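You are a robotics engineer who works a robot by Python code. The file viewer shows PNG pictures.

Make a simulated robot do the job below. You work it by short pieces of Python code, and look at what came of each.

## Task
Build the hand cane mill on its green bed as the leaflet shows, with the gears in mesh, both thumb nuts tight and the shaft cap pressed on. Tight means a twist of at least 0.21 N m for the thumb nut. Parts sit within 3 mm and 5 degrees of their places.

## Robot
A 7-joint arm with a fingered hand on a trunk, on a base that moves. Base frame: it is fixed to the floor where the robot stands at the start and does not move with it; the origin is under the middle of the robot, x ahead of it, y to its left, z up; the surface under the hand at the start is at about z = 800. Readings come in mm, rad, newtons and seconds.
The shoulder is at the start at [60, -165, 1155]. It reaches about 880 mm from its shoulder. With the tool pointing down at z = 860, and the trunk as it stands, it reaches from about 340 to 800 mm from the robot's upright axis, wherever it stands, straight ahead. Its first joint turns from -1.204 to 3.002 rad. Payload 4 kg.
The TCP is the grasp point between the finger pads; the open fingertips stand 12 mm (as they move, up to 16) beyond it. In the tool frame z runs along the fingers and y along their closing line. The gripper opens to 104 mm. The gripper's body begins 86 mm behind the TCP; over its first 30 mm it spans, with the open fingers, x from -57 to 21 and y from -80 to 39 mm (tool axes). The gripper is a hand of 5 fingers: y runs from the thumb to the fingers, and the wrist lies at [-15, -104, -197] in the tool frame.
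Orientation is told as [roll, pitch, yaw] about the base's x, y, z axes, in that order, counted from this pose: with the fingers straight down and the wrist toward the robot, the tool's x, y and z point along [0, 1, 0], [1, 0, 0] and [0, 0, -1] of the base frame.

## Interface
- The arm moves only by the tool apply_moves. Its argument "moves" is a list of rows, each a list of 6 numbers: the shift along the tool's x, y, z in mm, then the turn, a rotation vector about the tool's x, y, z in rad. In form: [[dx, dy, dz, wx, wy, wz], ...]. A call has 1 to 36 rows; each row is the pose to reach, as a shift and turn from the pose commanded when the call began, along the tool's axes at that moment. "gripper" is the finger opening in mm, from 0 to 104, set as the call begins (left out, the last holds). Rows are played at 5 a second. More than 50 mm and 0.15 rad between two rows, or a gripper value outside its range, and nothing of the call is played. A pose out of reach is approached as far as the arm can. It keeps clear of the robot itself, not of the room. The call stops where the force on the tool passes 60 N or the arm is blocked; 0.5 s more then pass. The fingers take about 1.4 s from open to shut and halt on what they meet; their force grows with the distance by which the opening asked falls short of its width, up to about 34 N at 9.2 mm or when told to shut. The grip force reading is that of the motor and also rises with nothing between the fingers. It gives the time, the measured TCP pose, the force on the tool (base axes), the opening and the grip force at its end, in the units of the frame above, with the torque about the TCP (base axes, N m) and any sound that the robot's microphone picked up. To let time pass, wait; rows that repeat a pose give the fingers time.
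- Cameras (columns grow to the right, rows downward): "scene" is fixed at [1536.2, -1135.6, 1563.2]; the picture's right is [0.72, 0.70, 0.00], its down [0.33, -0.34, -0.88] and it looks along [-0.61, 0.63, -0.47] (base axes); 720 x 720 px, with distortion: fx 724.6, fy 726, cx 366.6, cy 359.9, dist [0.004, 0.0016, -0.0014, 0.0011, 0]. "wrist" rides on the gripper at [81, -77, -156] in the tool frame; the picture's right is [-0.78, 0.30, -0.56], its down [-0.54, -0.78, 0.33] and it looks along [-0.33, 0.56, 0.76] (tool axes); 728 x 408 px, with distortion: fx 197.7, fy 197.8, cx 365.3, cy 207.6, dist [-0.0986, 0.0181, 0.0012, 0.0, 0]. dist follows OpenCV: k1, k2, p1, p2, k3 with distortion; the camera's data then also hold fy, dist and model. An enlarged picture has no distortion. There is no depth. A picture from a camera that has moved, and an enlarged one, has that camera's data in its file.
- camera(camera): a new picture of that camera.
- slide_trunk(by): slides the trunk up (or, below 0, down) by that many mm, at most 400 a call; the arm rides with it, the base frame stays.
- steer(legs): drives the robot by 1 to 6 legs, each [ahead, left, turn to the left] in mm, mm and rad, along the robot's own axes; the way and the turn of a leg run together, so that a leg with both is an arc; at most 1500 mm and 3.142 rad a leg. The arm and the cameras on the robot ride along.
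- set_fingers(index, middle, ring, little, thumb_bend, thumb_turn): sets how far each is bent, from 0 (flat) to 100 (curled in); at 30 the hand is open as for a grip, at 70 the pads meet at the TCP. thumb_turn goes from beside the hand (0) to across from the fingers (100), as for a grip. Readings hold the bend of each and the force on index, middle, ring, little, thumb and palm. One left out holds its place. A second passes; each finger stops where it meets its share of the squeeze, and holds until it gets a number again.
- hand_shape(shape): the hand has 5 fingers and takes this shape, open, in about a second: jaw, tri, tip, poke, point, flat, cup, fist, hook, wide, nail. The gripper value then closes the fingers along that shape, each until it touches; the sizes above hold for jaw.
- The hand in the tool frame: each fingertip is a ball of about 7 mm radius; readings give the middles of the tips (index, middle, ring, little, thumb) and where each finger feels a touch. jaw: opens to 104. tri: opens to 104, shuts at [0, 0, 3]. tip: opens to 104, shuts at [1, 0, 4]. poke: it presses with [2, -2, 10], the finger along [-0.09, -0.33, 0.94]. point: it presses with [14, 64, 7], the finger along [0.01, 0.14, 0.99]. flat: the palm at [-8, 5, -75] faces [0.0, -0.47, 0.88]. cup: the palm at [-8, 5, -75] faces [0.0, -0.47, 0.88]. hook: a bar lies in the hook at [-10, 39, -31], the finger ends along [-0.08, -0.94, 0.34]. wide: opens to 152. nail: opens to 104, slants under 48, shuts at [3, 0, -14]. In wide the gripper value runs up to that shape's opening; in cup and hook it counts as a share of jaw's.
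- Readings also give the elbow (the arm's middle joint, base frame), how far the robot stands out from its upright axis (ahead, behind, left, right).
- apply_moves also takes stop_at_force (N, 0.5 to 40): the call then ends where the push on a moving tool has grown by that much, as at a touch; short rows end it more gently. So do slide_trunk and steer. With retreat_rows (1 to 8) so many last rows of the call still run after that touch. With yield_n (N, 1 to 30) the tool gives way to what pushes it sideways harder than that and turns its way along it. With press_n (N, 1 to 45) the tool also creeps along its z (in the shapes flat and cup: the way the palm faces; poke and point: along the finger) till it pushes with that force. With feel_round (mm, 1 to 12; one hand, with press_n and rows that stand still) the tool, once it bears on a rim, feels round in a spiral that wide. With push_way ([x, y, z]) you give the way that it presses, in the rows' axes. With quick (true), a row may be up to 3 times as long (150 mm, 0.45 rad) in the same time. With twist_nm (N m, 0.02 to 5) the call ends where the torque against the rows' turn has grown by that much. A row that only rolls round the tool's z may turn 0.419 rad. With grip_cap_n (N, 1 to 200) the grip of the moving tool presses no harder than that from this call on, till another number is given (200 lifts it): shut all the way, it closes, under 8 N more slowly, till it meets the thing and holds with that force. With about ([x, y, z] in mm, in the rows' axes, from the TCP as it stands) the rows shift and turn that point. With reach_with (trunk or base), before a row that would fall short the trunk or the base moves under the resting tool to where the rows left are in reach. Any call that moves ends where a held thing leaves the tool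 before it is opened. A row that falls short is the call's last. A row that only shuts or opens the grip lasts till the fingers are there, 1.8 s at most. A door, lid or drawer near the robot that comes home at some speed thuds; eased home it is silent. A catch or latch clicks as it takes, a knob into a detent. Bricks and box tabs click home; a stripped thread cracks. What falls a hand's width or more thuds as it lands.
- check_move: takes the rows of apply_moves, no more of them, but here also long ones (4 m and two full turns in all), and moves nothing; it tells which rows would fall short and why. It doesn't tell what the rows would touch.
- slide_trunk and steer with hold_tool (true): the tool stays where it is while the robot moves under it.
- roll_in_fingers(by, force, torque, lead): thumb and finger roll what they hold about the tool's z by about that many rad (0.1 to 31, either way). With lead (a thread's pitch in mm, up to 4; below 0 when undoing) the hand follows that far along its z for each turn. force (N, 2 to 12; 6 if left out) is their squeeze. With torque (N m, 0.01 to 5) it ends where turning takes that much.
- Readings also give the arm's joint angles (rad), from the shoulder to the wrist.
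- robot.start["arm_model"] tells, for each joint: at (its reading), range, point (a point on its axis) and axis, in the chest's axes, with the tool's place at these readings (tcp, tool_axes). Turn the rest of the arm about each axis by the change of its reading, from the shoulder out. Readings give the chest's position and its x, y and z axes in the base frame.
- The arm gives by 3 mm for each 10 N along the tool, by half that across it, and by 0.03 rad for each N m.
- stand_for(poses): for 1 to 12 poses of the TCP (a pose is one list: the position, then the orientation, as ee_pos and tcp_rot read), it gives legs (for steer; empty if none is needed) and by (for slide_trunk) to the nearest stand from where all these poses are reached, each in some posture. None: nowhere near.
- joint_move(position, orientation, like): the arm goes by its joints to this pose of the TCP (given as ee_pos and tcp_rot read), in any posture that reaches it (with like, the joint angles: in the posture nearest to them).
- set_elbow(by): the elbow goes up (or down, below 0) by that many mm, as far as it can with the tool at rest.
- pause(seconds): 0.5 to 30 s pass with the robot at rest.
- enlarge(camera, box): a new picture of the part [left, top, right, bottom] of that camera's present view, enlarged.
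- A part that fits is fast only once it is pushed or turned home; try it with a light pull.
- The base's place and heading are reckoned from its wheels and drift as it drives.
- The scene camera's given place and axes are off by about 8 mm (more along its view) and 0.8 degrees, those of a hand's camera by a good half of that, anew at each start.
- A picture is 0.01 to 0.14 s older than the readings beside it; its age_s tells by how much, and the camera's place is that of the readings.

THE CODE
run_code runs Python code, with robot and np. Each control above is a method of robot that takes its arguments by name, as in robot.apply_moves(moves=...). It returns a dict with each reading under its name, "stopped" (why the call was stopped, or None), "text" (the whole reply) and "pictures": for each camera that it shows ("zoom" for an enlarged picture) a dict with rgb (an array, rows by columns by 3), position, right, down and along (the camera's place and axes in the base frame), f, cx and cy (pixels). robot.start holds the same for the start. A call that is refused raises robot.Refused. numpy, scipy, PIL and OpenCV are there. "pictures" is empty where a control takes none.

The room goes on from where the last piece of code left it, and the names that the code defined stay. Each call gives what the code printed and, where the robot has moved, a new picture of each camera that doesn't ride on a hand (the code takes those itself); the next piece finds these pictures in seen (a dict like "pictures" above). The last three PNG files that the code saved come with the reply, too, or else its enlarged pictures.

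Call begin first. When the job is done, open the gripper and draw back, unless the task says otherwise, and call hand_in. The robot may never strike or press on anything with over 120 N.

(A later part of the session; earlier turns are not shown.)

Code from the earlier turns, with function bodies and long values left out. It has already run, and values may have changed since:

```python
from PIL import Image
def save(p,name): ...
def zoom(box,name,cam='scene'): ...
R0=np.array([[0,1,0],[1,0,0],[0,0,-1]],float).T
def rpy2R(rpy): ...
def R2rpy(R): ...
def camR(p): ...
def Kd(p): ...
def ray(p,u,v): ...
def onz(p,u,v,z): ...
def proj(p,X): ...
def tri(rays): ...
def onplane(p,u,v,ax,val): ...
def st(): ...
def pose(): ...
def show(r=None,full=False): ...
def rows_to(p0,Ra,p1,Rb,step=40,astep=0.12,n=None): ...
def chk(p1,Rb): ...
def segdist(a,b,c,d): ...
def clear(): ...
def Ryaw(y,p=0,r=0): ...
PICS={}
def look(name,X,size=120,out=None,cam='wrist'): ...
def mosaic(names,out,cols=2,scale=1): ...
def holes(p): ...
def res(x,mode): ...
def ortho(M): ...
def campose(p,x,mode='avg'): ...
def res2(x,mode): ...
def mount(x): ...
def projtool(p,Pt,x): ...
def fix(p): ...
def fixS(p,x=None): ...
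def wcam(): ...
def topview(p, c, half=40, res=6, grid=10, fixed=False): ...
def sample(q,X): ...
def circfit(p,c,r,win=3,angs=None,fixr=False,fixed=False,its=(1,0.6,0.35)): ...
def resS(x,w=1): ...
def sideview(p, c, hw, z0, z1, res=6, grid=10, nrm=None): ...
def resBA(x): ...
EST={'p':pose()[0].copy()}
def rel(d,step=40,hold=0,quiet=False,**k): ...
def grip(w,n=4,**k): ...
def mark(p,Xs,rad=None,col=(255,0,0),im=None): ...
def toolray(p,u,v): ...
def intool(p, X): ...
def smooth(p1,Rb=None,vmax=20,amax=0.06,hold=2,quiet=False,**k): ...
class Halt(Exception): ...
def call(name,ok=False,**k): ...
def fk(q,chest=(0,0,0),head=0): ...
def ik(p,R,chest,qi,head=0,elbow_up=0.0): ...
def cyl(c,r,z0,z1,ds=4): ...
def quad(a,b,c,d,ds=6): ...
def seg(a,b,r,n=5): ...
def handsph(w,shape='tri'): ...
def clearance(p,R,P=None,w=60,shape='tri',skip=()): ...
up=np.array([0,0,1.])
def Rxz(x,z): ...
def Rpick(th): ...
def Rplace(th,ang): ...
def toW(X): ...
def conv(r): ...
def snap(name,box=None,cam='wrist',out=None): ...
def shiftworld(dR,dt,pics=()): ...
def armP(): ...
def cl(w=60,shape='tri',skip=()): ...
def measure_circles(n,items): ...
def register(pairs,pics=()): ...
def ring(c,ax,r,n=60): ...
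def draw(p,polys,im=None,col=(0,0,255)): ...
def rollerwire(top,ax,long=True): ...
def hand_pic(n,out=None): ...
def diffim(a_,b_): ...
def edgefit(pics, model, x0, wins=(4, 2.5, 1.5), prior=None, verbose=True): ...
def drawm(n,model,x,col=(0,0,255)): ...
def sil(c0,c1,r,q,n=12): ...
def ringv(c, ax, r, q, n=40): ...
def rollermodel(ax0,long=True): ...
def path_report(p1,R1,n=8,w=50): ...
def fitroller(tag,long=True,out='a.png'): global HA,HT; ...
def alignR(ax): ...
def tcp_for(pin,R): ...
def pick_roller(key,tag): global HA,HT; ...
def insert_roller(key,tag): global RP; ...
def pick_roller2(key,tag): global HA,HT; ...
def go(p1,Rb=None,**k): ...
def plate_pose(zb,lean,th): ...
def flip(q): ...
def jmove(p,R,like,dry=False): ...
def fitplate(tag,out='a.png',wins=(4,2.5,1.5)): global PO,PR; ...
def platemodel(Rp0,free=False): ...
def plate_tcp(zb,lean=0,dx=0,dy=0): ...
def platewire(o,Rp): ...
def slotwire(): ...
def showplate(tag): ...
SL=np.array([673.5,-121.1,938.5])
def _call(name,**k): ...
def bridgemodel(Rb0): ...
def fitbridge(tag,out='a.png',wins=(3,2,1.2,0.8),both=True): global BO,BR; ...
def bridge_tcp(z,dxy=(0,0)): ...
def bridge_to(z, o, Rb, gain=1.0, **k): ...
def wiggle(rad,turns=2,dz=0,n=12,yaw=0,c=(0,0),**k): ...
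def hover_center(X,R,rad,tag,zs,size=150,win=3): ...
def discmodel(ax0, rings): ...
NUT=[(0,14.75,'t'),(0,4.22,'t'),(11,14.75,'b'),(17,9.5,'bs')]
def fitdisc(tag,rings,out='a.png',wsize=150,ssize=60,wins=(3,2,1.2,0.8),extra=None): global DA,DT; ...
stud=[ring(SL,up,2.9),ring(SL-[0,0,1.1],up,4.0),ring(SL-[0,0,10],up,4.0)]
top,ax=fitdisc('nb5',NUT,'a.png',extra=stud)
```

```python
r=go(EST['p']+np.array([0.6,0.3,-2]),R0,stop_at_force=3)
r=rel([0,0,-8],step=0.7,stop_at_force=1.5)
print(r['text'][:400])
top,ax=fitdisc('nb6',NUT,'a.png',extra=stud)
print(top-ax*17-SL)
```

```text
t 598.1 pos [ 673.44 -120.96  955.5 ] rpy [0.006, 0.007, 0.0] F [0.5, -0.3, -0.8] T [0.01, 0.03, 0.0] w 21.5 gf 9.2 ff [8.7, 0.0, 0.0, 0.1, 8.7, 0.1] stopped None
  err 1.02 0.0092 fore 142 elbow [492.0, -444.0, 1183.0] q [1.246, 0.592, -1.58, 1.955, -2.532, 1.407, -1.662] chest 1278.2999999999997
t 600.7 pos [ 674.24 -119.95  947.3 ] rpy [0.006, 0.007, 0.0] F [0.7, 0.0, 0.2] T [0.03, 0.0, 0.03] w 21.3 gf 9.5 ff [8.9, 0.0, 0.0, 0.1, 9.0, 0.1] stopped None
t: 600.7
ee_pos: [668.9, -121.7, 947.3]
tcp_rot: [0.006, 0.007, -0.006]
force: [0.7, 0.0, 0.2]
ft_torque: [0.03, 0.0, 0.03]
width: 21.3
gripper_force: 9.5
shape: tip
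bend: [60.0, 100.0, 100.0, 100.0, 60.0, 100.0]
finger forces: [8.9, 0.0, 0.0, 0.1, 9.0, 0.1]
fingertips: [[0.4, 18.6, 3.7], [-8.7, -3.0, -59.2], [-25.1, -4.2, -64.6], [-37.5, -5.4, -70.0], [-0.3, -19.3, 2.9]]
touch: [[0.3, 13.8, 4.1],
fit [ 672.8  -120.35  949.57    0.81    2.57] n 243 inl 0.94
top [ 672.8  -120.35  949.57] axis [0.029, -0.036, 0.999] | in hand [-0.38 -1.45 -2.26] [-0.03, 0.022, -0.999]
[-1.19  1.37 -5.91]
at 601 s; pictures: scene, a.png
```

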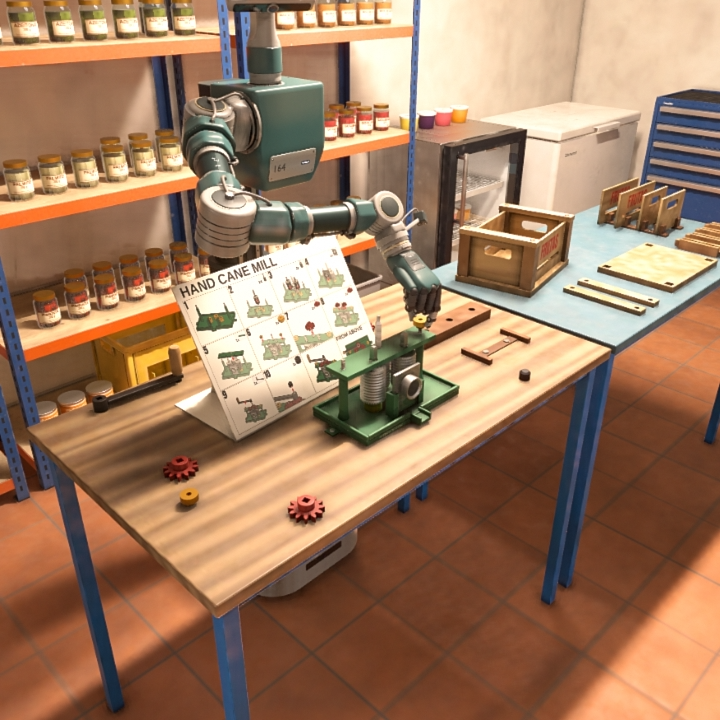

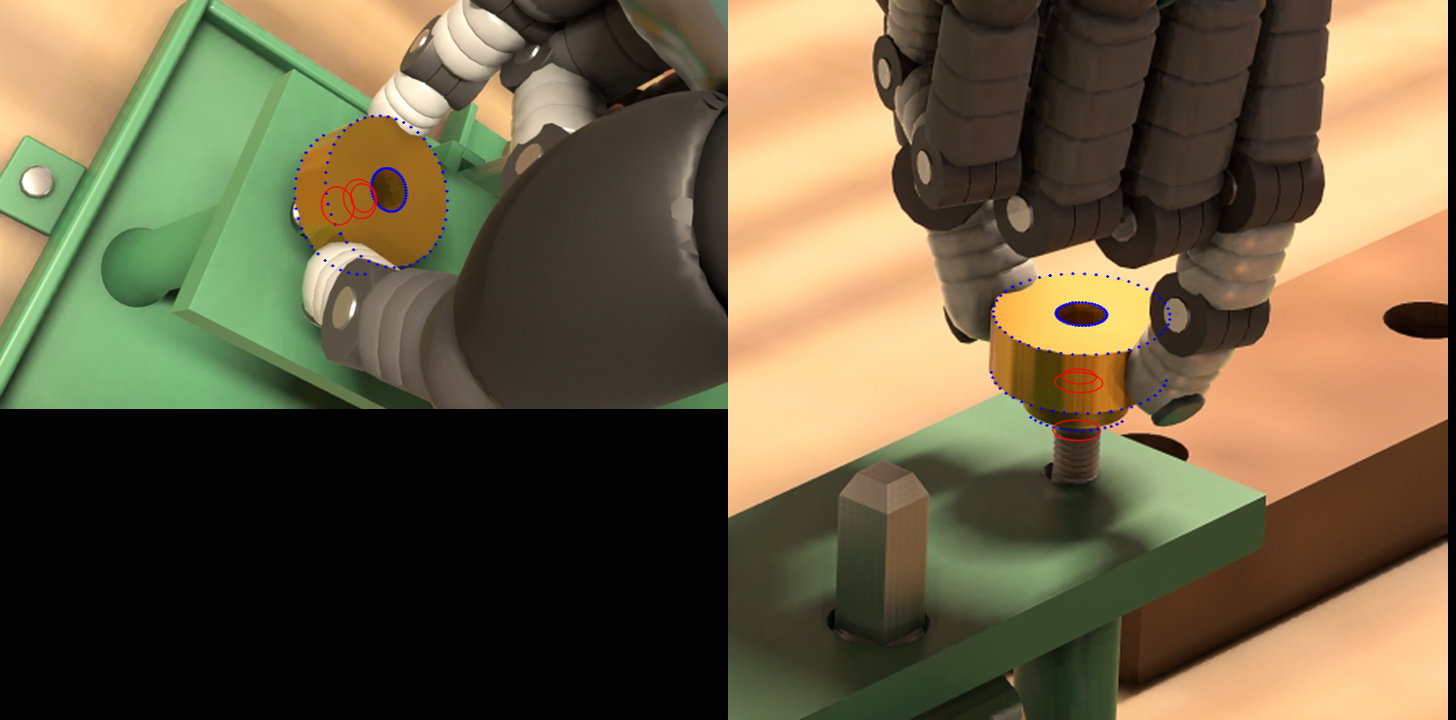

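```python
r=call('pause',seconds=0.6); print(r['mean force'] if 'mean force' in r else r['force'])
r=rel([-0.5,-0.6,-3],step=0.5,stop_at_force=1.5)
r=call('pause',seconds=0.6); show(); print(r.get('mean force'), r['fingertips'])
top,ax=fitdisc('nb7',NUT,'a.png',extra=stud)
print(top-ax*17-SL)
```

```text
[0.03, 0.24, -0.59]
t 602.9 pos [ 674.05 -121.25  946.4 ] rpy [0.006, 0.005, -0.001] F [1.0, 0.3, -0.9] T [0.01, -0.01, -0.01] w 21.3 gf 9.2 ff [9.5, 0.0, 0.0, 0.0, 8.2, 0.0] stopped stopped in row 6: the force on the tool changed by as much as was asked; the commanded pose now lies on the row's line, as far along as the tool got
t 603.5 pos [ 674.05 -121.15  946.4 ] rpy [0.006, 0.005, -0.001] F [1.7, 0.3, 0.3] T [0.03, -0.03, 0.0] w 21.3 gf 8.6 ff [9.4, 0.0, 0.0, 0.0, 8.2, 0.0] stopped None
[1.58, 1.09, -0.46] [[-0.6, 18.5, 4.9], [-8.7, -3.0, -59.2], [-25.1, -4.2, -64.6], [-37.5, -5.4, -70.0], [-0.3, -19.3, 2.9]]
fit [ 672.56 -121.4   947.97    0.35    6.87] n 245 inl 0.94
top [ 672.56 -121.4   947.97] axis [0.023, -0.105, 0.994] | in hand [-0.24 -1.49 -1.56] [-0.099, 0.018, -0.995]
[-1.33  1.48 -7.43]
at 604 s; pictures: scene, a.png
```

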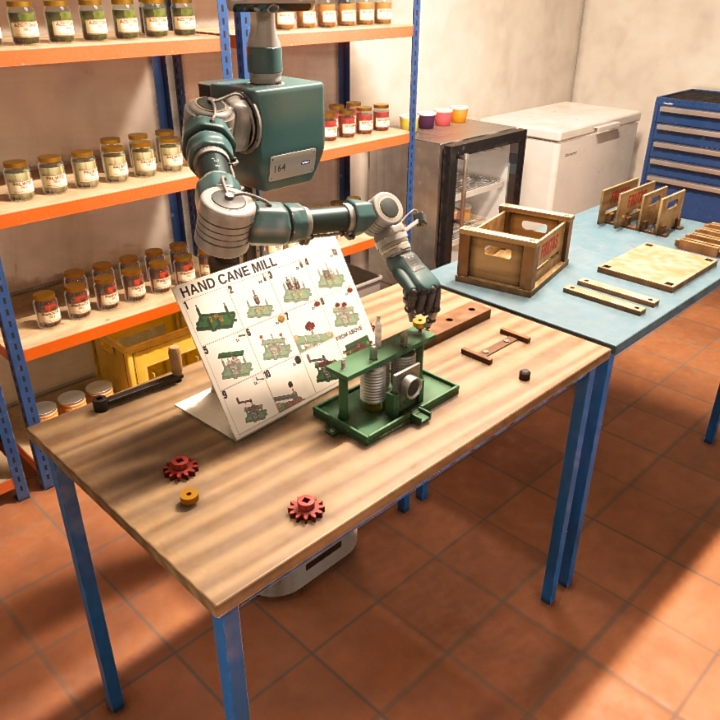

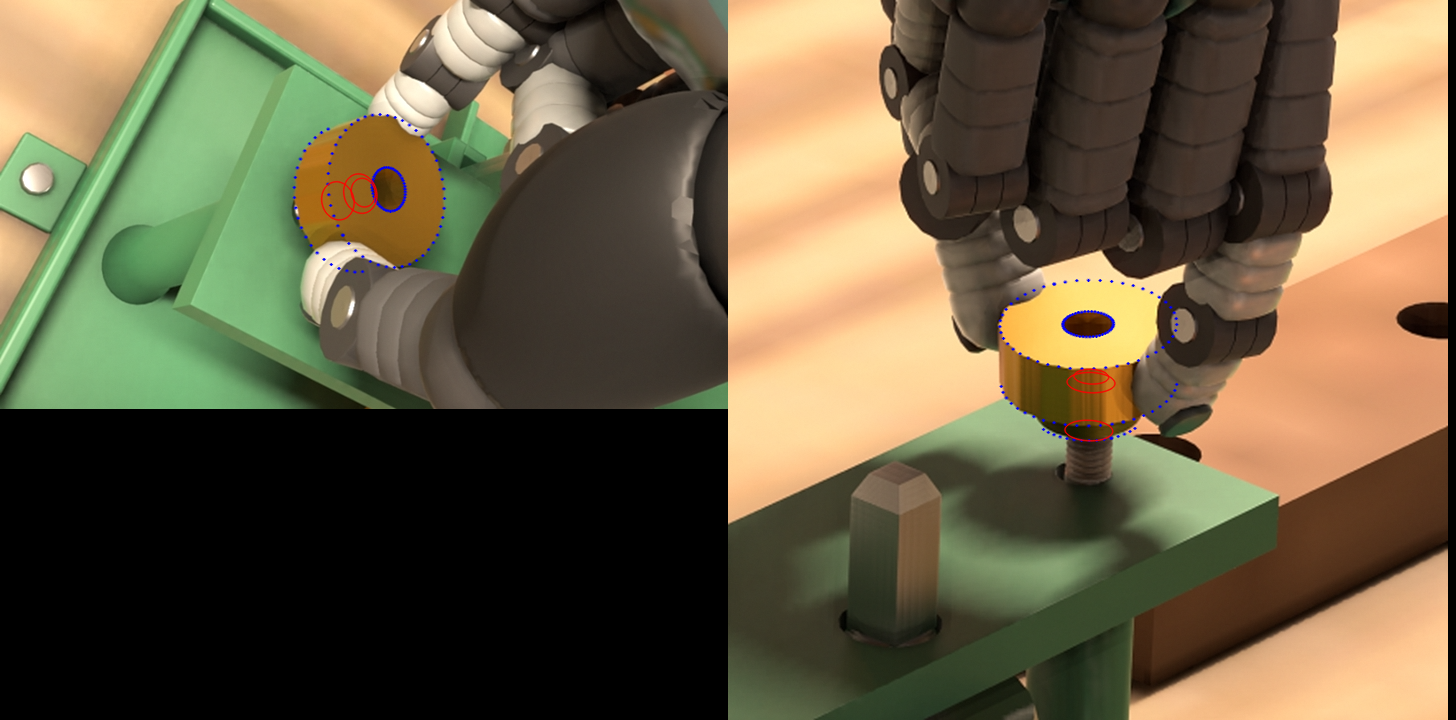

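```python
r=rel([0.7,1.2,0],step=0.5,hold=3); print(r.get('mean force'))
r=rel([0,0,-4],step=0.5,stop_at_force=2)
r=call('pause',seconds=0.6); show(); print(r.get('mean force'), r['fingertips'])
top,ax=fitdisc('nb8',NUT,'a.png',extra=stud)
print(top-ax*17-SL)
```

```text
t 604.8 pos [ 675.44 -119.64  946.8 ] rpy [0.005, 0.008, -0.001] F [0.0, 1.1, -0.6] T [-0.02, 0.03, 0.0] w 21.0 gf 8.8 ff [8.5, 0.0, 0.0, 0.0, 9.0, 0.0] stopped None
[-0.39, 0.27, -0.69]
t 606.6 pos [ 674.73 -119.35  942.3 ] rpy [0.005, 0.008, -0.001] F [-0.5, 0.9, -1.0] T [0.04, 0.01, 0.01] w 21.2 gf 8.8 ff [8.4, 0.0, 0.1, 0.0, 8.8, 0.0] stopped None
t 607.2 pos [ 674.73 -119.45  942.4 ] rpy [0.005, 0.008, -0.001] F [-1.2, 0.8, -0.7] T [-0.02, 0.02, 0.01] w 21.2 gf 9.1 ff [8.3, 0.1, 0.0, 0.1, 8.9, 0.0] stopped None
[-0.52, 0.9, -0.18] [[-0.3, 18.1, 4.5], [-7.6, -2.6, -58.8], [-25.1, -4.2, -64.6], [-37.5, -5.4, -70.0], [0.0, -20.8, 2.8]]
fit [ 673.46 -120.35  944.33    0.43   -5.82] n 245 inl 0.91
top [ 673.46 -120.35  944.33] axis [0.022, -0.046, 0.999] | in hand [-0.89 -1.28 -1.93] [-0.041, 0.014, -0.999]
[ -0.41   1.53 -11.15]
at 607 s; pictures: scene, a.png
```

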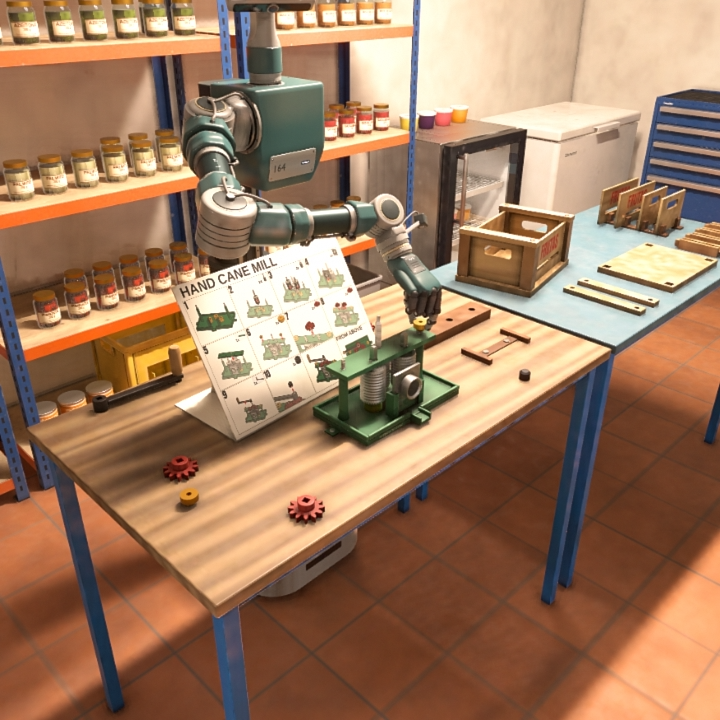

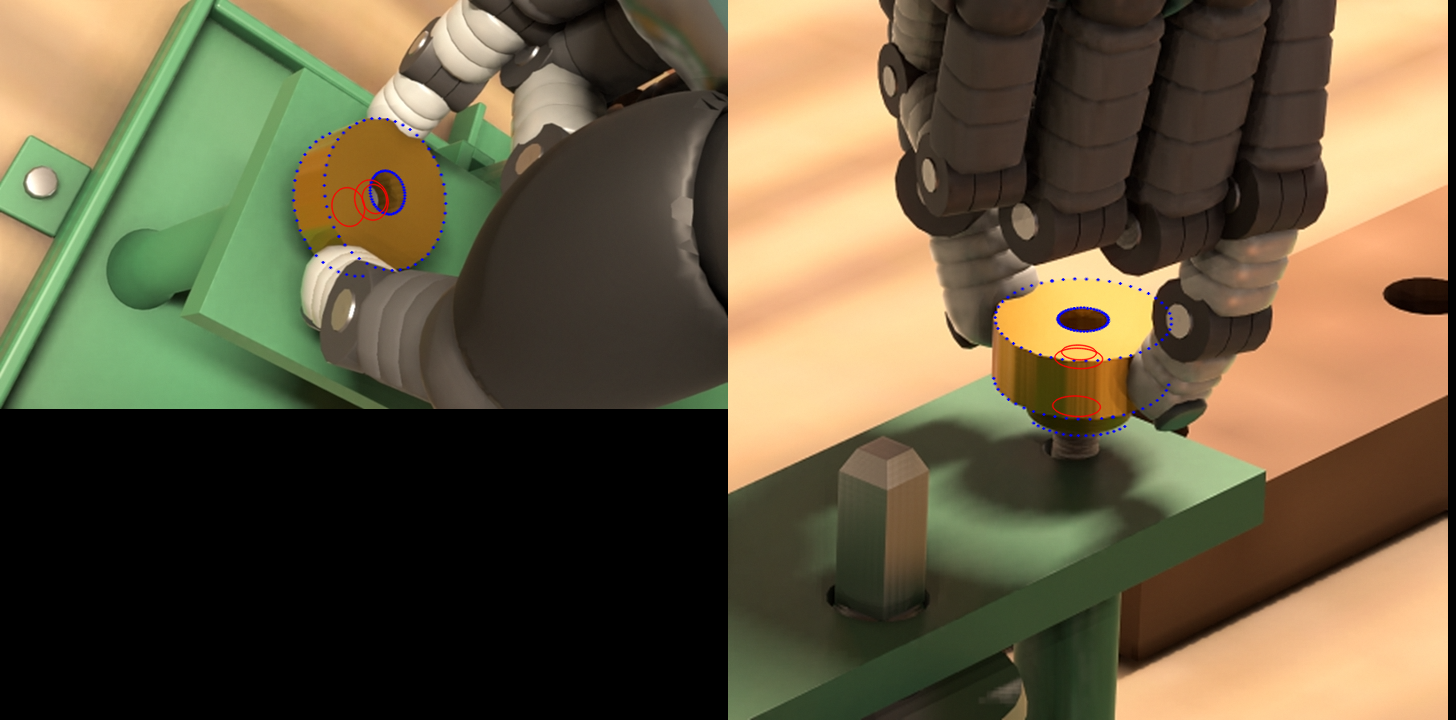

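```python
r=rel([-0.3,0.4,-6],step=0.5,stop_at_force=2.5)
r=call('pause',seconds=0.6); show(); print(r.get('mean force'), r['fingertips'])
top,ax=fitdisc('nb9',NUT,'a.png',extra=stud)
print(top-ax*17-SL)
```

```text
t 609.2 pos [ 674.12 -117.85  939.5 ] rpy [0.005, 0.006, 0.001] F [-1.4, 1.8, -1.5] T [0.0, -0.04, 0.0] w 20.5 gf 9.1 ff [8.2, 0.1, 0.1, 0.1, 8.7, 0.1] stopped stopped in row 7: the force on the tool changed by as much as was asked; the commanded pose now lies on the row's line, as far along as the tool got
t 609.8 pos [ 674.22 -117.95  939.5 ] rpy [0.005, 0.006, 0.001] F [-0.1, 2.5, -1.9] T [0.01, -0.1, -0.01] w 20.7 gf 7.9 ff [8.2, 0.1, 0.0, 0.0, 9.0, 0.0] stopped None
[-0.8, 1.76, -1.89] [[0.0, 17.6, 4.3], [-7.6, -2.6, -58.8], [-25.1, -4.2, -64.6], [-37.5, -5.4, -70.0], [0.0, -20.8, 2.8]]
fit [ 672.66 -118.99  940.2     3.3    -3.81] n 244 inl 0.85
top [ 672.66 -118.99  940.2 ] axis [-0.013, -0.008, 1.0] | in hand [-1.03 -1.57 -0.7 ] [-0.003, -0.019, -1.0]
[ -0.62   2.24 -15.3 ]
at 610 s; pictures: scene, a.png
```

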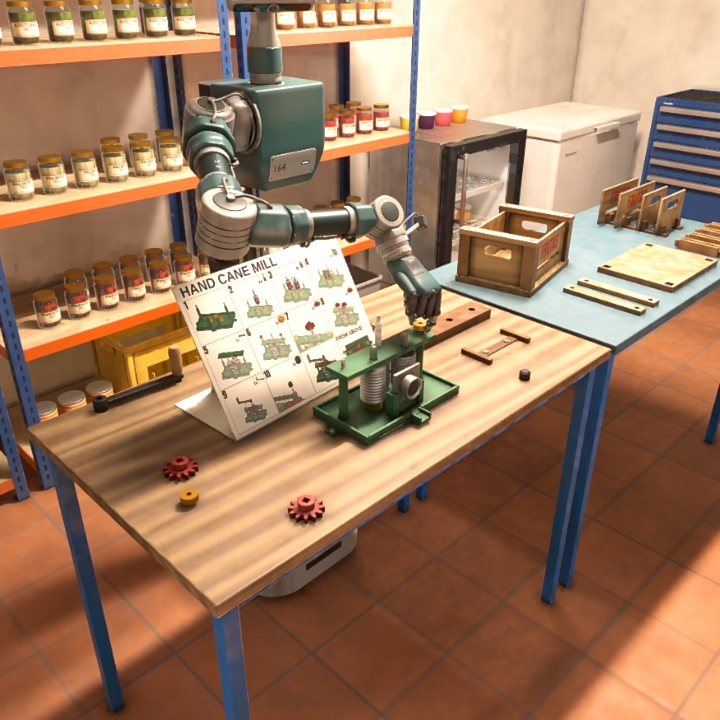

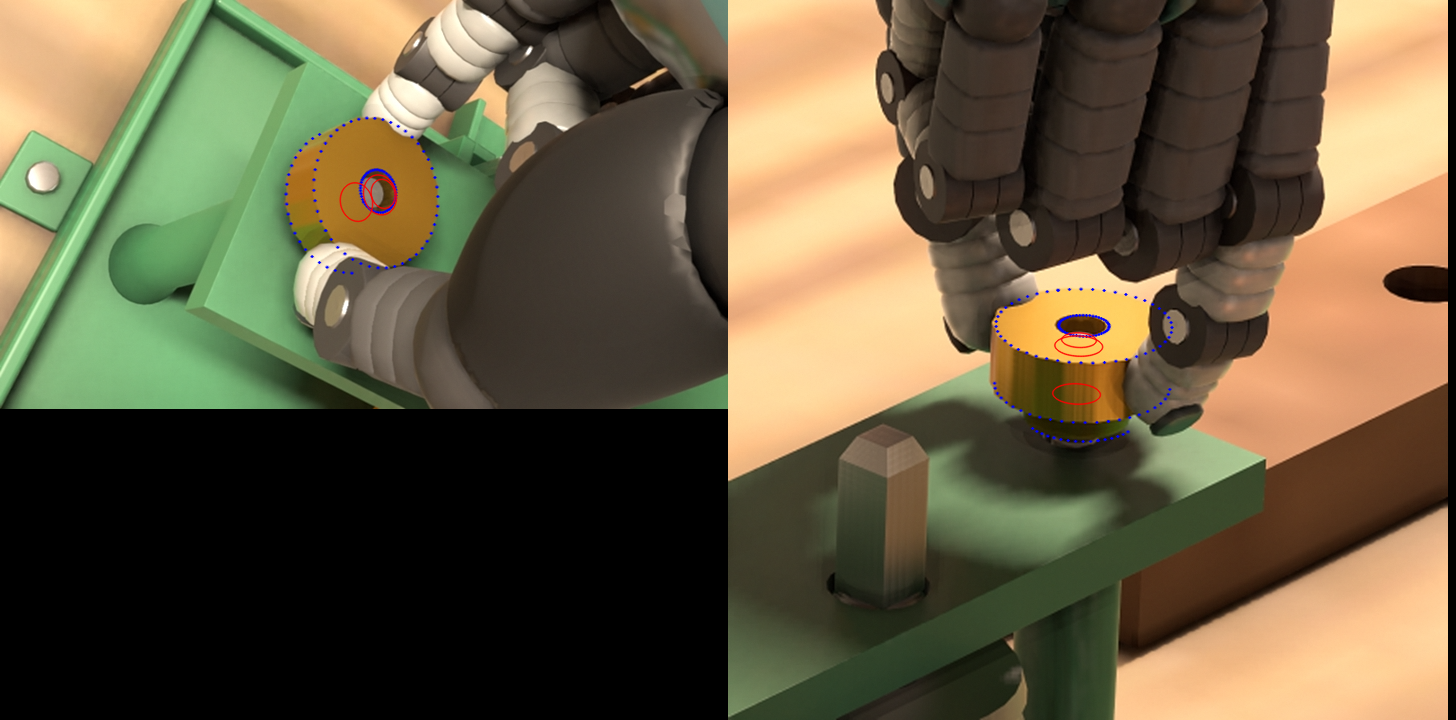

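```python
r=call('roll_in_fingers',by=6.0,force=6,torque=0.3,lead=1.25,ok=True); print(r['text'])
top,ax=fitdisc('nb10',NUT,'a.png',extra=stud)
print(top-ax*17-SL)
```

```text
t: 628.3
ee_pos: [669.0, -121.4, 939.3]
tcp_rot: [0.005, 0.006, -0.005]
force: [0.7, -0.2, -0.4]
ft_torque: [0.02, 0.01, 0.02]
width: 28.3
gripper_force: 0.0
shape: tip
bend: [59.0, 96.0, 97.0, 99.0, 60.0, 100.0]
finger forces: [0.0, 0.0, 0.0, 0.0, 0.0, 0.0]
fingertips: [[6.8, 21.0, 5.2], [-8.0, -4.5, -52.2], [-25.1, -4.5, -59.5], [-37.5, -6.4, -64.9], [-6.9, -24.7, 2.3]]
joint angles: [1.222, 0.581, -1.599, 1.927, -2.566, 1.379, -1.653]
elbow: [485.1, -441.9, 1176.1]
trunk travel left (down, up): [-773.0, 137.0]
robot x, y, heading: [143.6, -115.5, 0.018]
stands out: [573.0, 240.0, 240.0, 399.0]
chest position: [147.0, -115.6, 1278.3]
chest axes: [[0.9998, 0.0171, -0.0027], [-0.0171, 0.9999, 0.002], [0.0027, -0.0019, 1.0]]
fingers rolled: 5.952
strokes: 9
fit [ 672.68 -119.98  939.05   -2.28   -1.09] n 259 inl 0.95
top [ 672.68 -119.98  939.05] axis [0.01, 0.003, 1.0] | in hand [-0.33 -1.66  0.25] [0.008, 0.004, -1.0]
[ -0.99   1.07 -16.44]
at 628 s; pictures: scene, a.png
```

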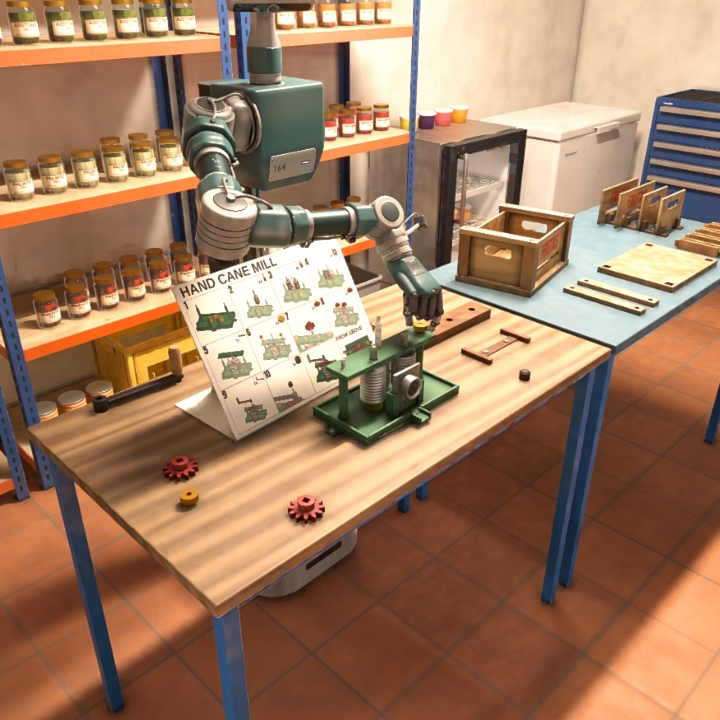

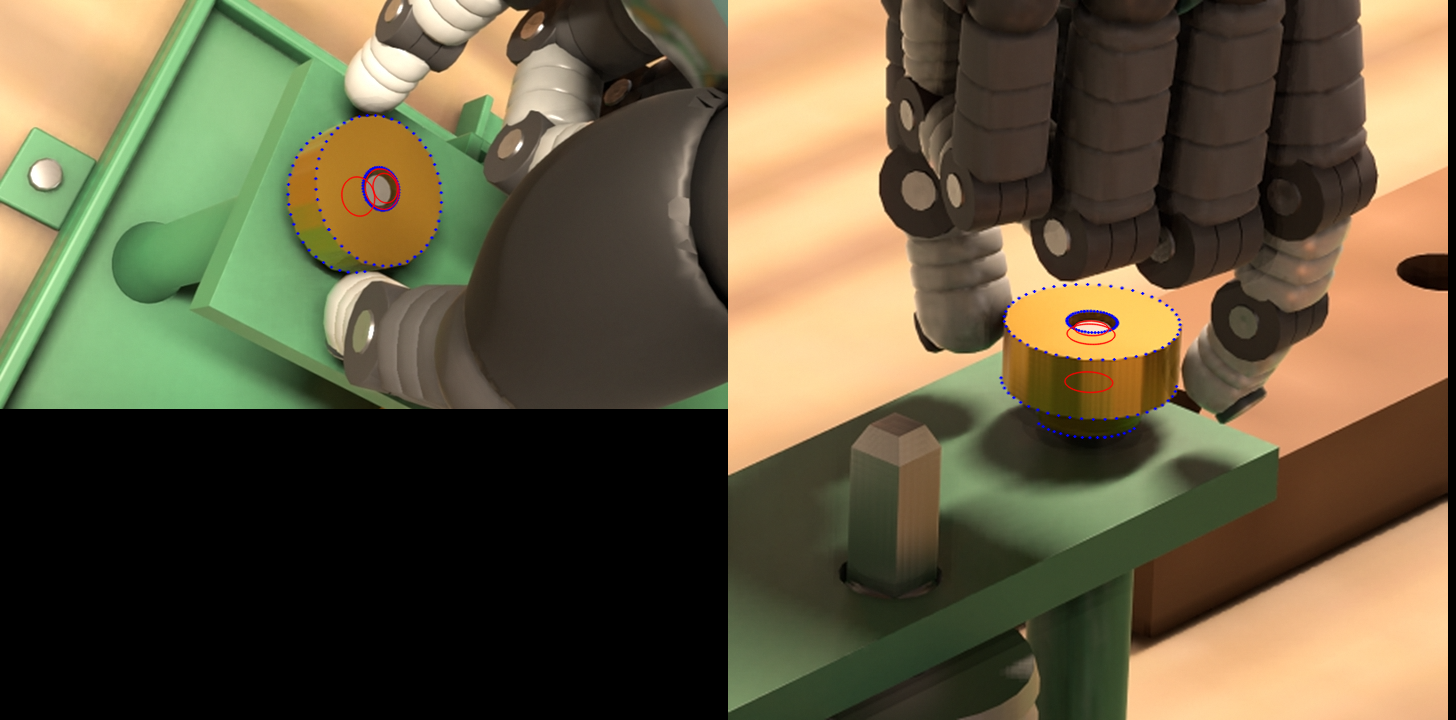

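```python
r=call('roll_in_fingers',by=18.0,force=6,torque=0.3,lead=1.25,ok=True); print(r['text'])
top,ax=fitdisc('nb11',NUT,'a.png',extra=stud)
print(top-ax*17-SL)
```

```text
t: 691.3
ee_pos: [662.9, -114.5, 947.1]
tcp_rot: [-0.006, 0.001, 2.173]
force: [0.4, -1.2, -1.0]
mean force: [0.96, -1.53, -0.31]
ft_torque: [-0.02, -0.03, 0.0]
width: 10.6
gripper_force: 8.9
shape: tip
bend: [74.0, 100.0, 100.0, 100.0, 58.0, 100.0]
finger forces: [0.0, 0.1, 0.1, 0.1, 1.6, 0.0]
fingertips: [[3.9, -5.7, -1.2], [-9.5, -2.5, -58.5], [-24.9, -4.2, -65.8], [-35.7, -5.6, -70.0], [-0.4, -21.4, 2.3]]
touch: [-, -, -, -, [-1.6, -24.2, 11.2]]
joint angles: [1.141, 0.464, -1.265, 1.314, -1.335, 1.44, 1.731]
elbow: [495.2, -409.8, 1152.5]
trunk travel left (down, up): [-773.0, 137.0]
robot x, y, heading: [143.7, -115.5, 0.018]
stands out: [650.0, 240.0, 240.0, 380.0]
chest position: [147.2, -116.6, 1278.0]
chest axes: [[0.9998, 0.0171, -0.0033], [-0.0171, 0.9999, 0.0022], [0.0034, -0.0021, 1.0]]
fingers rolled: 13.98
strokes: 17
stopped: the grip shut on nothing
fit [ 670.26 -111.78  946.44    2.82   -7.28] n 146 inl 0.62
top [ 670.26 -111.78  946.44] axis [-0.043, 0.068, 0.997] | in hand [-2.27 -0.35  0.67] [-0.01, 0.079, -0.997]
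[-2.51  8.16 -9.01]
at 692 s; pictures: scene, a.png
```

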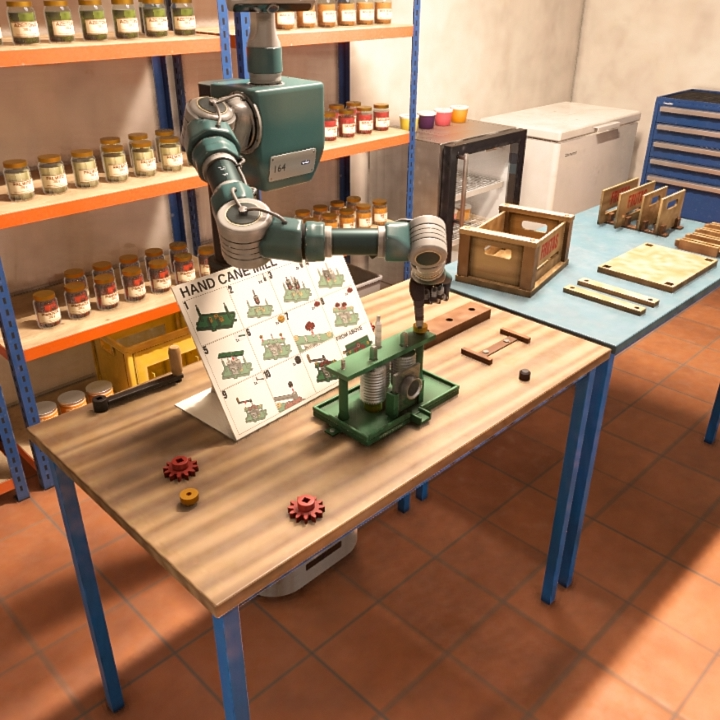

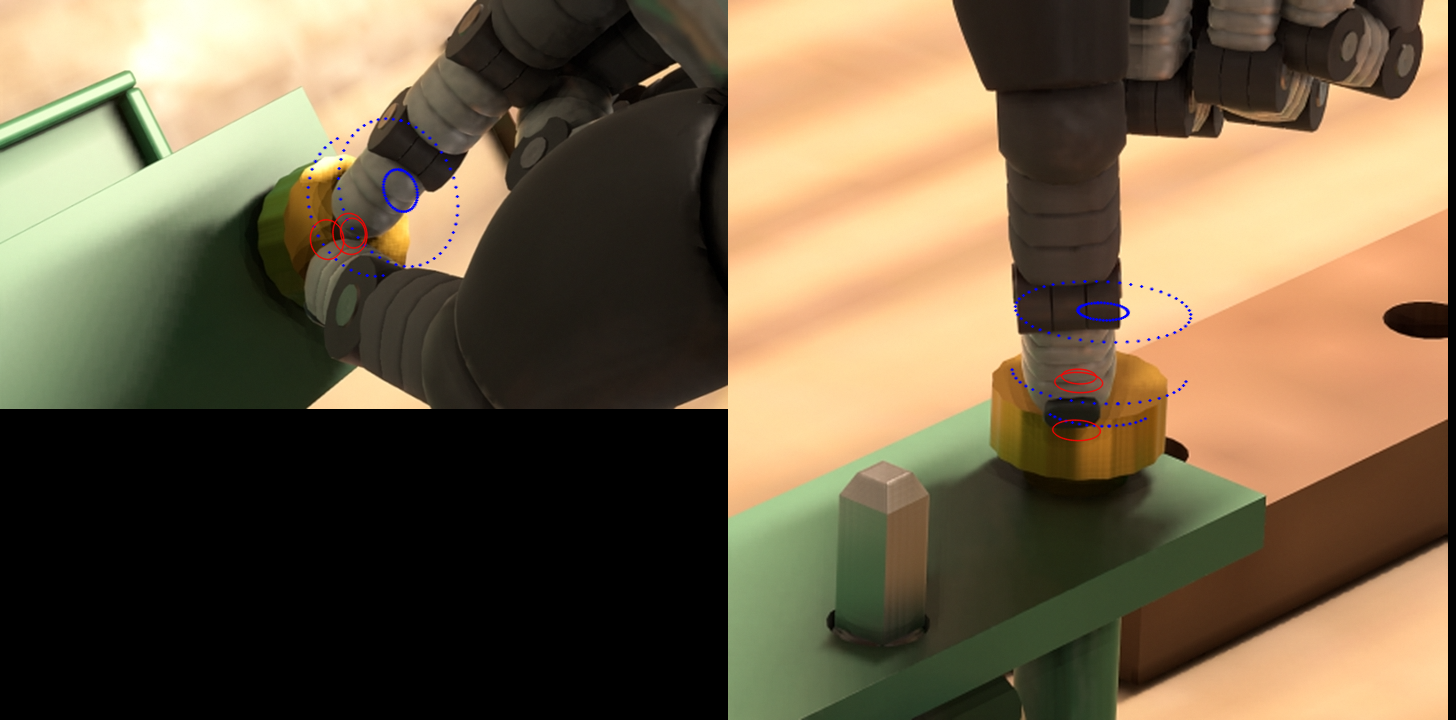

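```python
p,R=pose(); print(p)
rel([0,0,15],step=5,stop_at_force=6)
grip(50,4,grip_cap_n=200)
rel([0,0,45],step=15,stop_at_force=6)
print(cl(50,'tip'))
print(chk([673,-120,1005],R0))
```

```text
[ 668.19 -112.79  947.1 ]
t 694.8 pos [ 667.29 -112.2   960.3 ] rpy [-0.006, 0.003, 2.179] F [0.2, 0.1, 0.0] T [-0.01, 0.02, 0.01] w 0.0 gf 0.1 ff [0.1, 0.0, 0.0, 0.1, 0.1, 0.0] stopped None
t 696.5 pos [ 667.29 -112.2   960.2 ] rpy [-0.007, 0.001, 2.178] F [-0.3, -0.9, 0.8] T [0.0, -0.02, 0.02] w 49.0 gf 0.1 ff [0.1, 0.0, 0.0, 0.1, 0.0, 0.1] stopped None
  tips [[-0.5, 31.7, 3.7], [-8.8, -3.1, -46.5], [-25.5, -6.8, -55.3], [-37.2, -7.9, -62.4], [-0.5, -33.2, 3.4]]
t 698.7 pos [ 668.69 -112.49 1005.9 ] rpy [-0.007, 0.0, 2.178] F [0.0, 0.6, -0.5] T [-0.01, 0.0, 0.0] w 49.0 gf 0.0 ff [0.0, 0.0, 0.0, 0.0, 0.1, 0.0] stopped None
{'postL': (57, 'hand'), 'L': (57, 'hand'), 'bridge': (74, 'hand')}
would fall short: row 8, 9, 10 (row 8: joint 5, 7 at its end (1 is at the shoulder); short by 2.0 mm and 0.14 rad; another posture of the arm reaches the last pose; with reach_with the robot looks for a place from which the rows are in reach)
fingertips at the last pose, as now bent (base frame): [[699.0, -122.0, 1001.0], [664.0, -131.0, 1052.0], [660.0, -147.0, 1061.0], [659.0, -158.0, 1067.0], [634.0, -121.0, 1002.0]]
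at 699 s; pictures: scene
```

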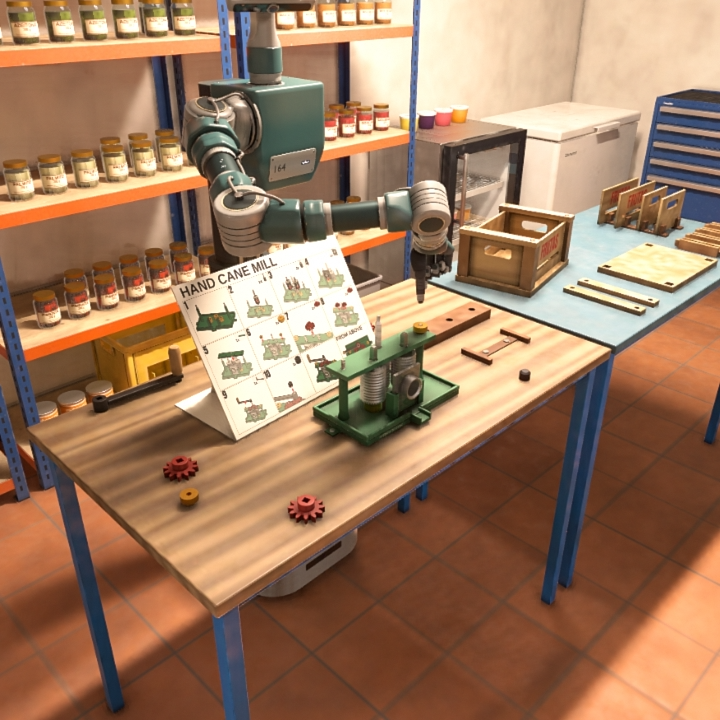

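```python
print(st()['joint angles'], st().get("joints allow a turn about the tool's z of"))
print(chk([673,-120,1005],Ryaw(1.0)))
smooth([673,-120,1005],Ryaw(1.2),amax=0.08)
call('hand_shape',shape='tri'); grip(55,3)
NL=np.array([672.8,-120.2,937.1])
p=look('nl0',NL,140); ps=look('nl0s',NL-[0,0,8],50,cam='scene')
m=discmodel(up,NUT); x=edgefit(['nl0','nl0s'],m,np.r_[NL,0,0],wins=(3,2,1.2,0.8),prior=[3,3,3,1,1]); print(m.axis(x))
mosaic([drawm(n,m,x) for n in ('nl0','nl0s')],'a.png')
```

```text
[1.225, 0.483, -1.232, 1.374, -1.285, 1.506, 1.817] [1.047, -5.061]
every row is in reach
fingertips at the last pose, as now bent (base frame): [[685.0, -95.0, 1001.0], [673.0, -129.0, 1052.0], [684.0, -141.0, 1061.0], [693.0, -148.0, 1067.0], [649.0, -149.0, 1002.0]]
t 703.2 pos [ 672.54 -120.26 1005.1 ] rpy [0.003, 0.002, 1.203] F [-0.4, 0.3, 0.4] T [0.02, -0.02, 0.0] w 49.0 gf 0.1 ff [0.0, 0.0, 0.0, 0.0, 0.1, 0.1] stopped None
  err 0.54 0.005 fore 126 elbow [464.0, -483.0, 1178.0] q [1.164, 0.723, -1.257, 1.791, -1.74, 1.035, 2.943] chest 1278.2999999999997
t 705.9 pos [ 672.54 -120.26 1005.1 ] rpy [0.003, 0.002, 1.203] F [-1.0, 0.5, -0.4] T [0.0, -0.03, 0.01] w 54.6 gf 0.0 ff [0.0, 0.0, 0.0, 0.0, 0.1, 0.0] stopped None
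  tips [[9.7, 34.5, 3.8], [-9.6, 34.4, 3.9], [-25.1, -7.0, -54.9], [-35.7, -8.1, -61.3], [0.3, -34.7, 2.6]]
fit [ 673.07 -120.08  936.86   -0.07    0.14] n 257 inl 0.95
[ 0. -0.  1.]
at 706 s; pictures: scene, a.png
```

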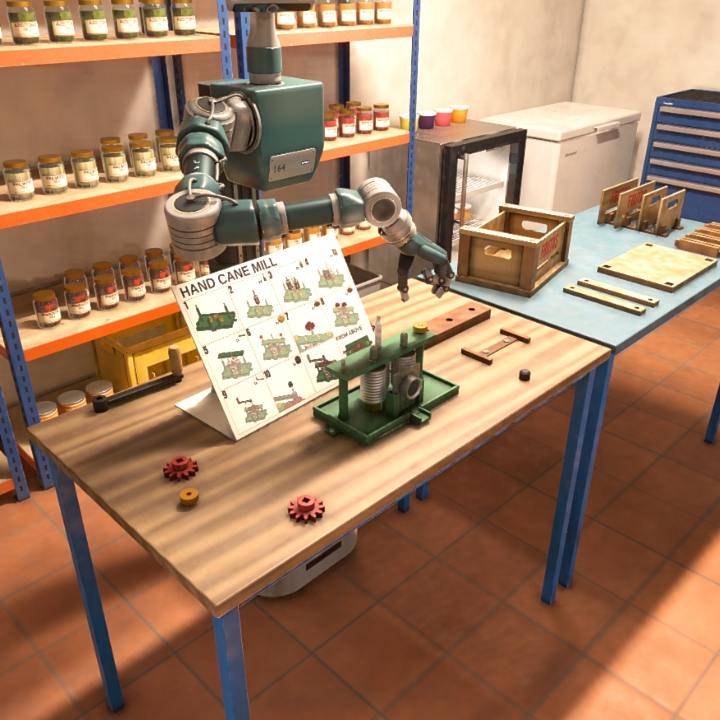

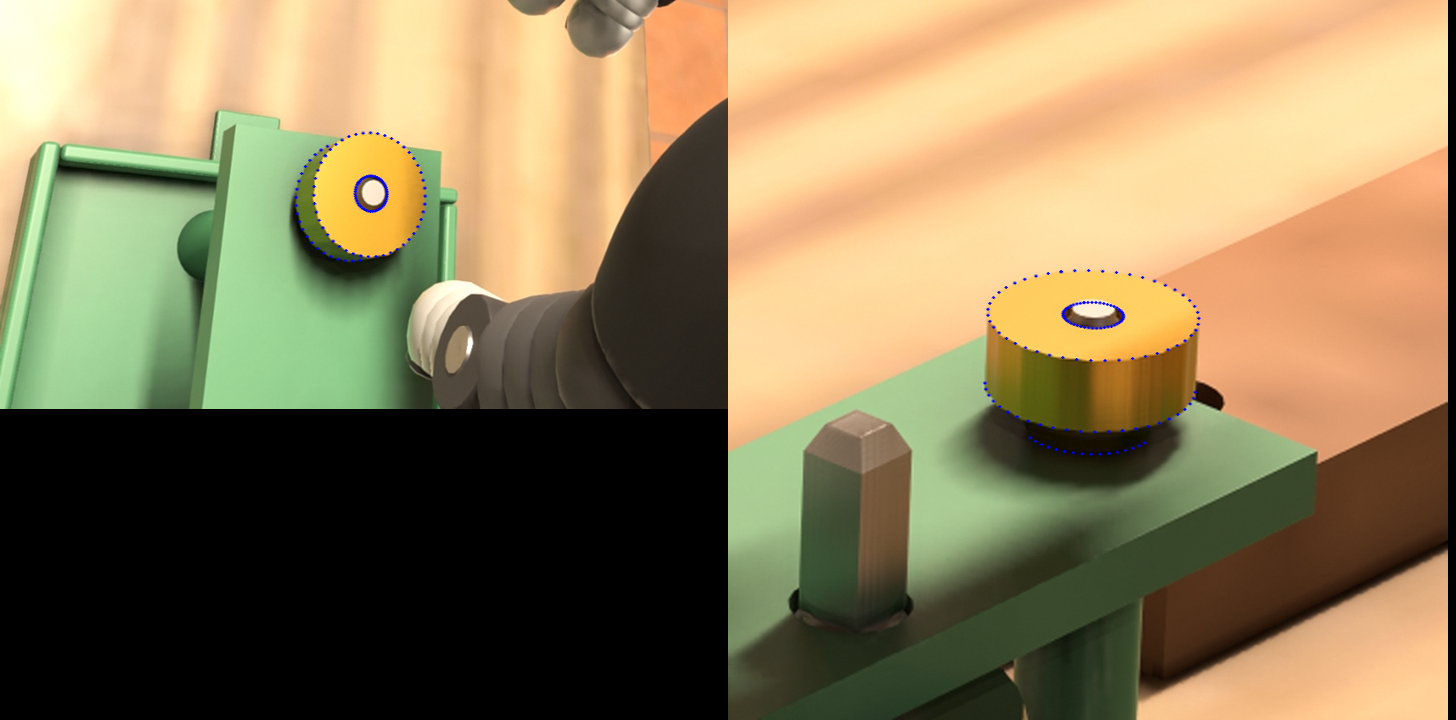

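```python
NL=np.array([673.0,-120.1,936.9])
Rt=Ryaw(2.4)
smooth([673,-120,1000],Rt,amax=0.08)
print(st().get("joints allow a turn about the tool's z of"))
c,t=hover_center(NL,Rt,14.75,'nlh',[985,965])
print(cl(55,'tri'), clearance(np.array([673,-120,935.]),Rt,None,55,'tri'))
Image.fromarray(mark(PICS['nlh1'],[c],14.75)).save('a.png')
```

```text
t 711.2 pos [ 673.54 -119.76  999.5 ] rpy [-0.005, 0.004, 2.396] F [0.0, 0.0, -0.2] T [0.02, 0.02, -0.02] w 54.6 gf 0.0 ff [0.0, 0.0, 0.0, 0.0, 0.1, 0.1] stopped None
  err 0.77 0.0073 fore 161 elbow [522.0, -394.0, 1183.0] q [1.246, 0.421, -1.253, 1.255, -1.267, 1.641, 1.593] chest 1277.7999999999997
[1.222, -4.712]
[ 672.97 -120.72  936.9 ] 14.87 0.97 tool [-0.93  0.43 48.33]
[ 672.01 -120.44  936.9 ] 14.81 0.93 tool [-0.36  0.38 27.6 ]
{'postL': (28, 'hand'), 'L': (28, 'hand'), 'bridge': (32, 'hand')} {'bridge': (3, 'hand'), 'postL': (20, 'hand'), 'L': (21, 'hand')}
at 714 s; pictures: scene, a.png
```

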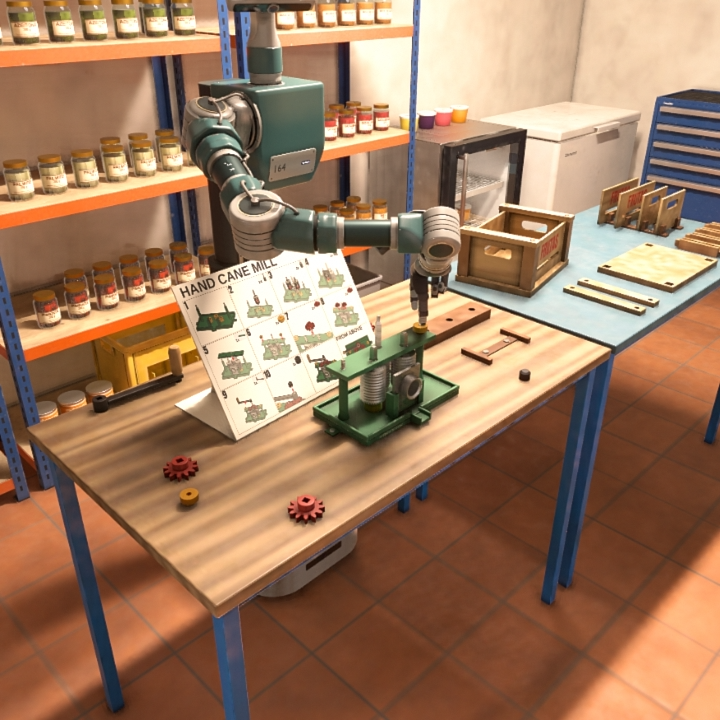

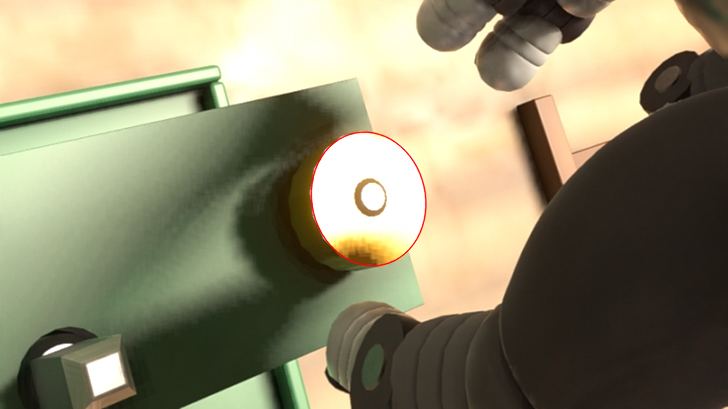

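```python
p,R=pose()
r=go(EST['p']*[1,1,0]+[0,0,935.3]+R@np.array([-0.3,-0.5,0]),Rt,step=5,stop_at_force=3)
r=call('pause',seconds=0.6); T0=np.array(r['ft_torque']); print(r['mean force'],T0)
grip(0,8,grip_cap_n=20)
r=call('pause',seconds=0.6); print(r['text'])
look('a',NL,150); look('b',NL-[0,0,8],60,cam='scene'); mosaic(['a','b'],'a.png')
```

```text
t 715.6 pos [ 674.74 -120.25  935.3 ] rpy [-0.004, -0.002, 2.402] F [-0.1, 0.7, 0.6] T [0.0, -0.01, 0.01] w 54.6 gf 0.0 ff [0.0, 0.1, 0.0, 0.0, 0.1, 0.1] stopped None
  err 1.32 0.0051 fore 134 elbow [512.0, -384.0, 1156.0] q [1.164, 0.391, -1.293, 1.166, -1.318, 1.578, 1.482] chest 1277.7999999999997
[0.03, -0.44, 0.04] [ 0.   -0.03  0.  ]
t 719.4 pos [ 674.44 -120.55  935.2 ] rpy [-0.002, -0.001, 2.402] F [-1.8, -1.0, 0.0] T [-0.02, 0.0, 0.02] w 19.6 gf 19.8 ff [9.7, 8.7, 0.0, 0.1, 17.7, 0.0] stopped None
  tips [[10.0, 16.9, 3.7], [-10.3, 17.0, 4.5], [-25.6, -5.3, -64.4], [-37.0, -4.9, -71.3], [0.8, -17.1, 2.6]]
t: 720.0
ee_pos: [669.1, -122.2, 935.2]
tcp_rot: [-0.002, -0.001, 2.396]
force: [-1.6, 0.0, -0.6]
mean force: [-1.63, -0.57, 0.13]
ft_torque: [0.0, 0.05, 0.03]
width: 19.6
gripper_force: 20.3
shape: tri
bend: [62.0, 62.0, 100.0, 100.0, 62.0, 100.0]
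finger forces: [9.9, 8.5, 0.0, 0.1, 18.0, 0.0]
fingertips: [[10.0, 16.9, 3.7], [-10.3, 17.0, 4.5], [-24.8, -4.7, -65.6], [-37.0, -4.9, -71.3], [0.8, -17.1, 2.6]]
touch: [[6.2, 14.0, 3.9], [-8.8, 13.0, 3.5], -, -, [0.0, -13.1, 2.7]]
joint angles: [1.164, 0.389, -1.293, 1.166, -1.316, 1.578, 1.48]
elbow: [504.6, -384.4, 1155.9]
trunk travel left (down, up): [-773.0, 137.0]
robot x, y, heading: [143.6, -115.5, 0.018]
stands out: [674.0, 240.0, 240.0, 356.0]
chest position: [146.6, -116.6, 1277.8]
chest axes: [[0.9998, 0.0171, -0.003], [-0.0171, 0.9999, 0.0019], [0.003, -0.0018, 1.0]]
at 720 s; pictures: scene, a.png
```

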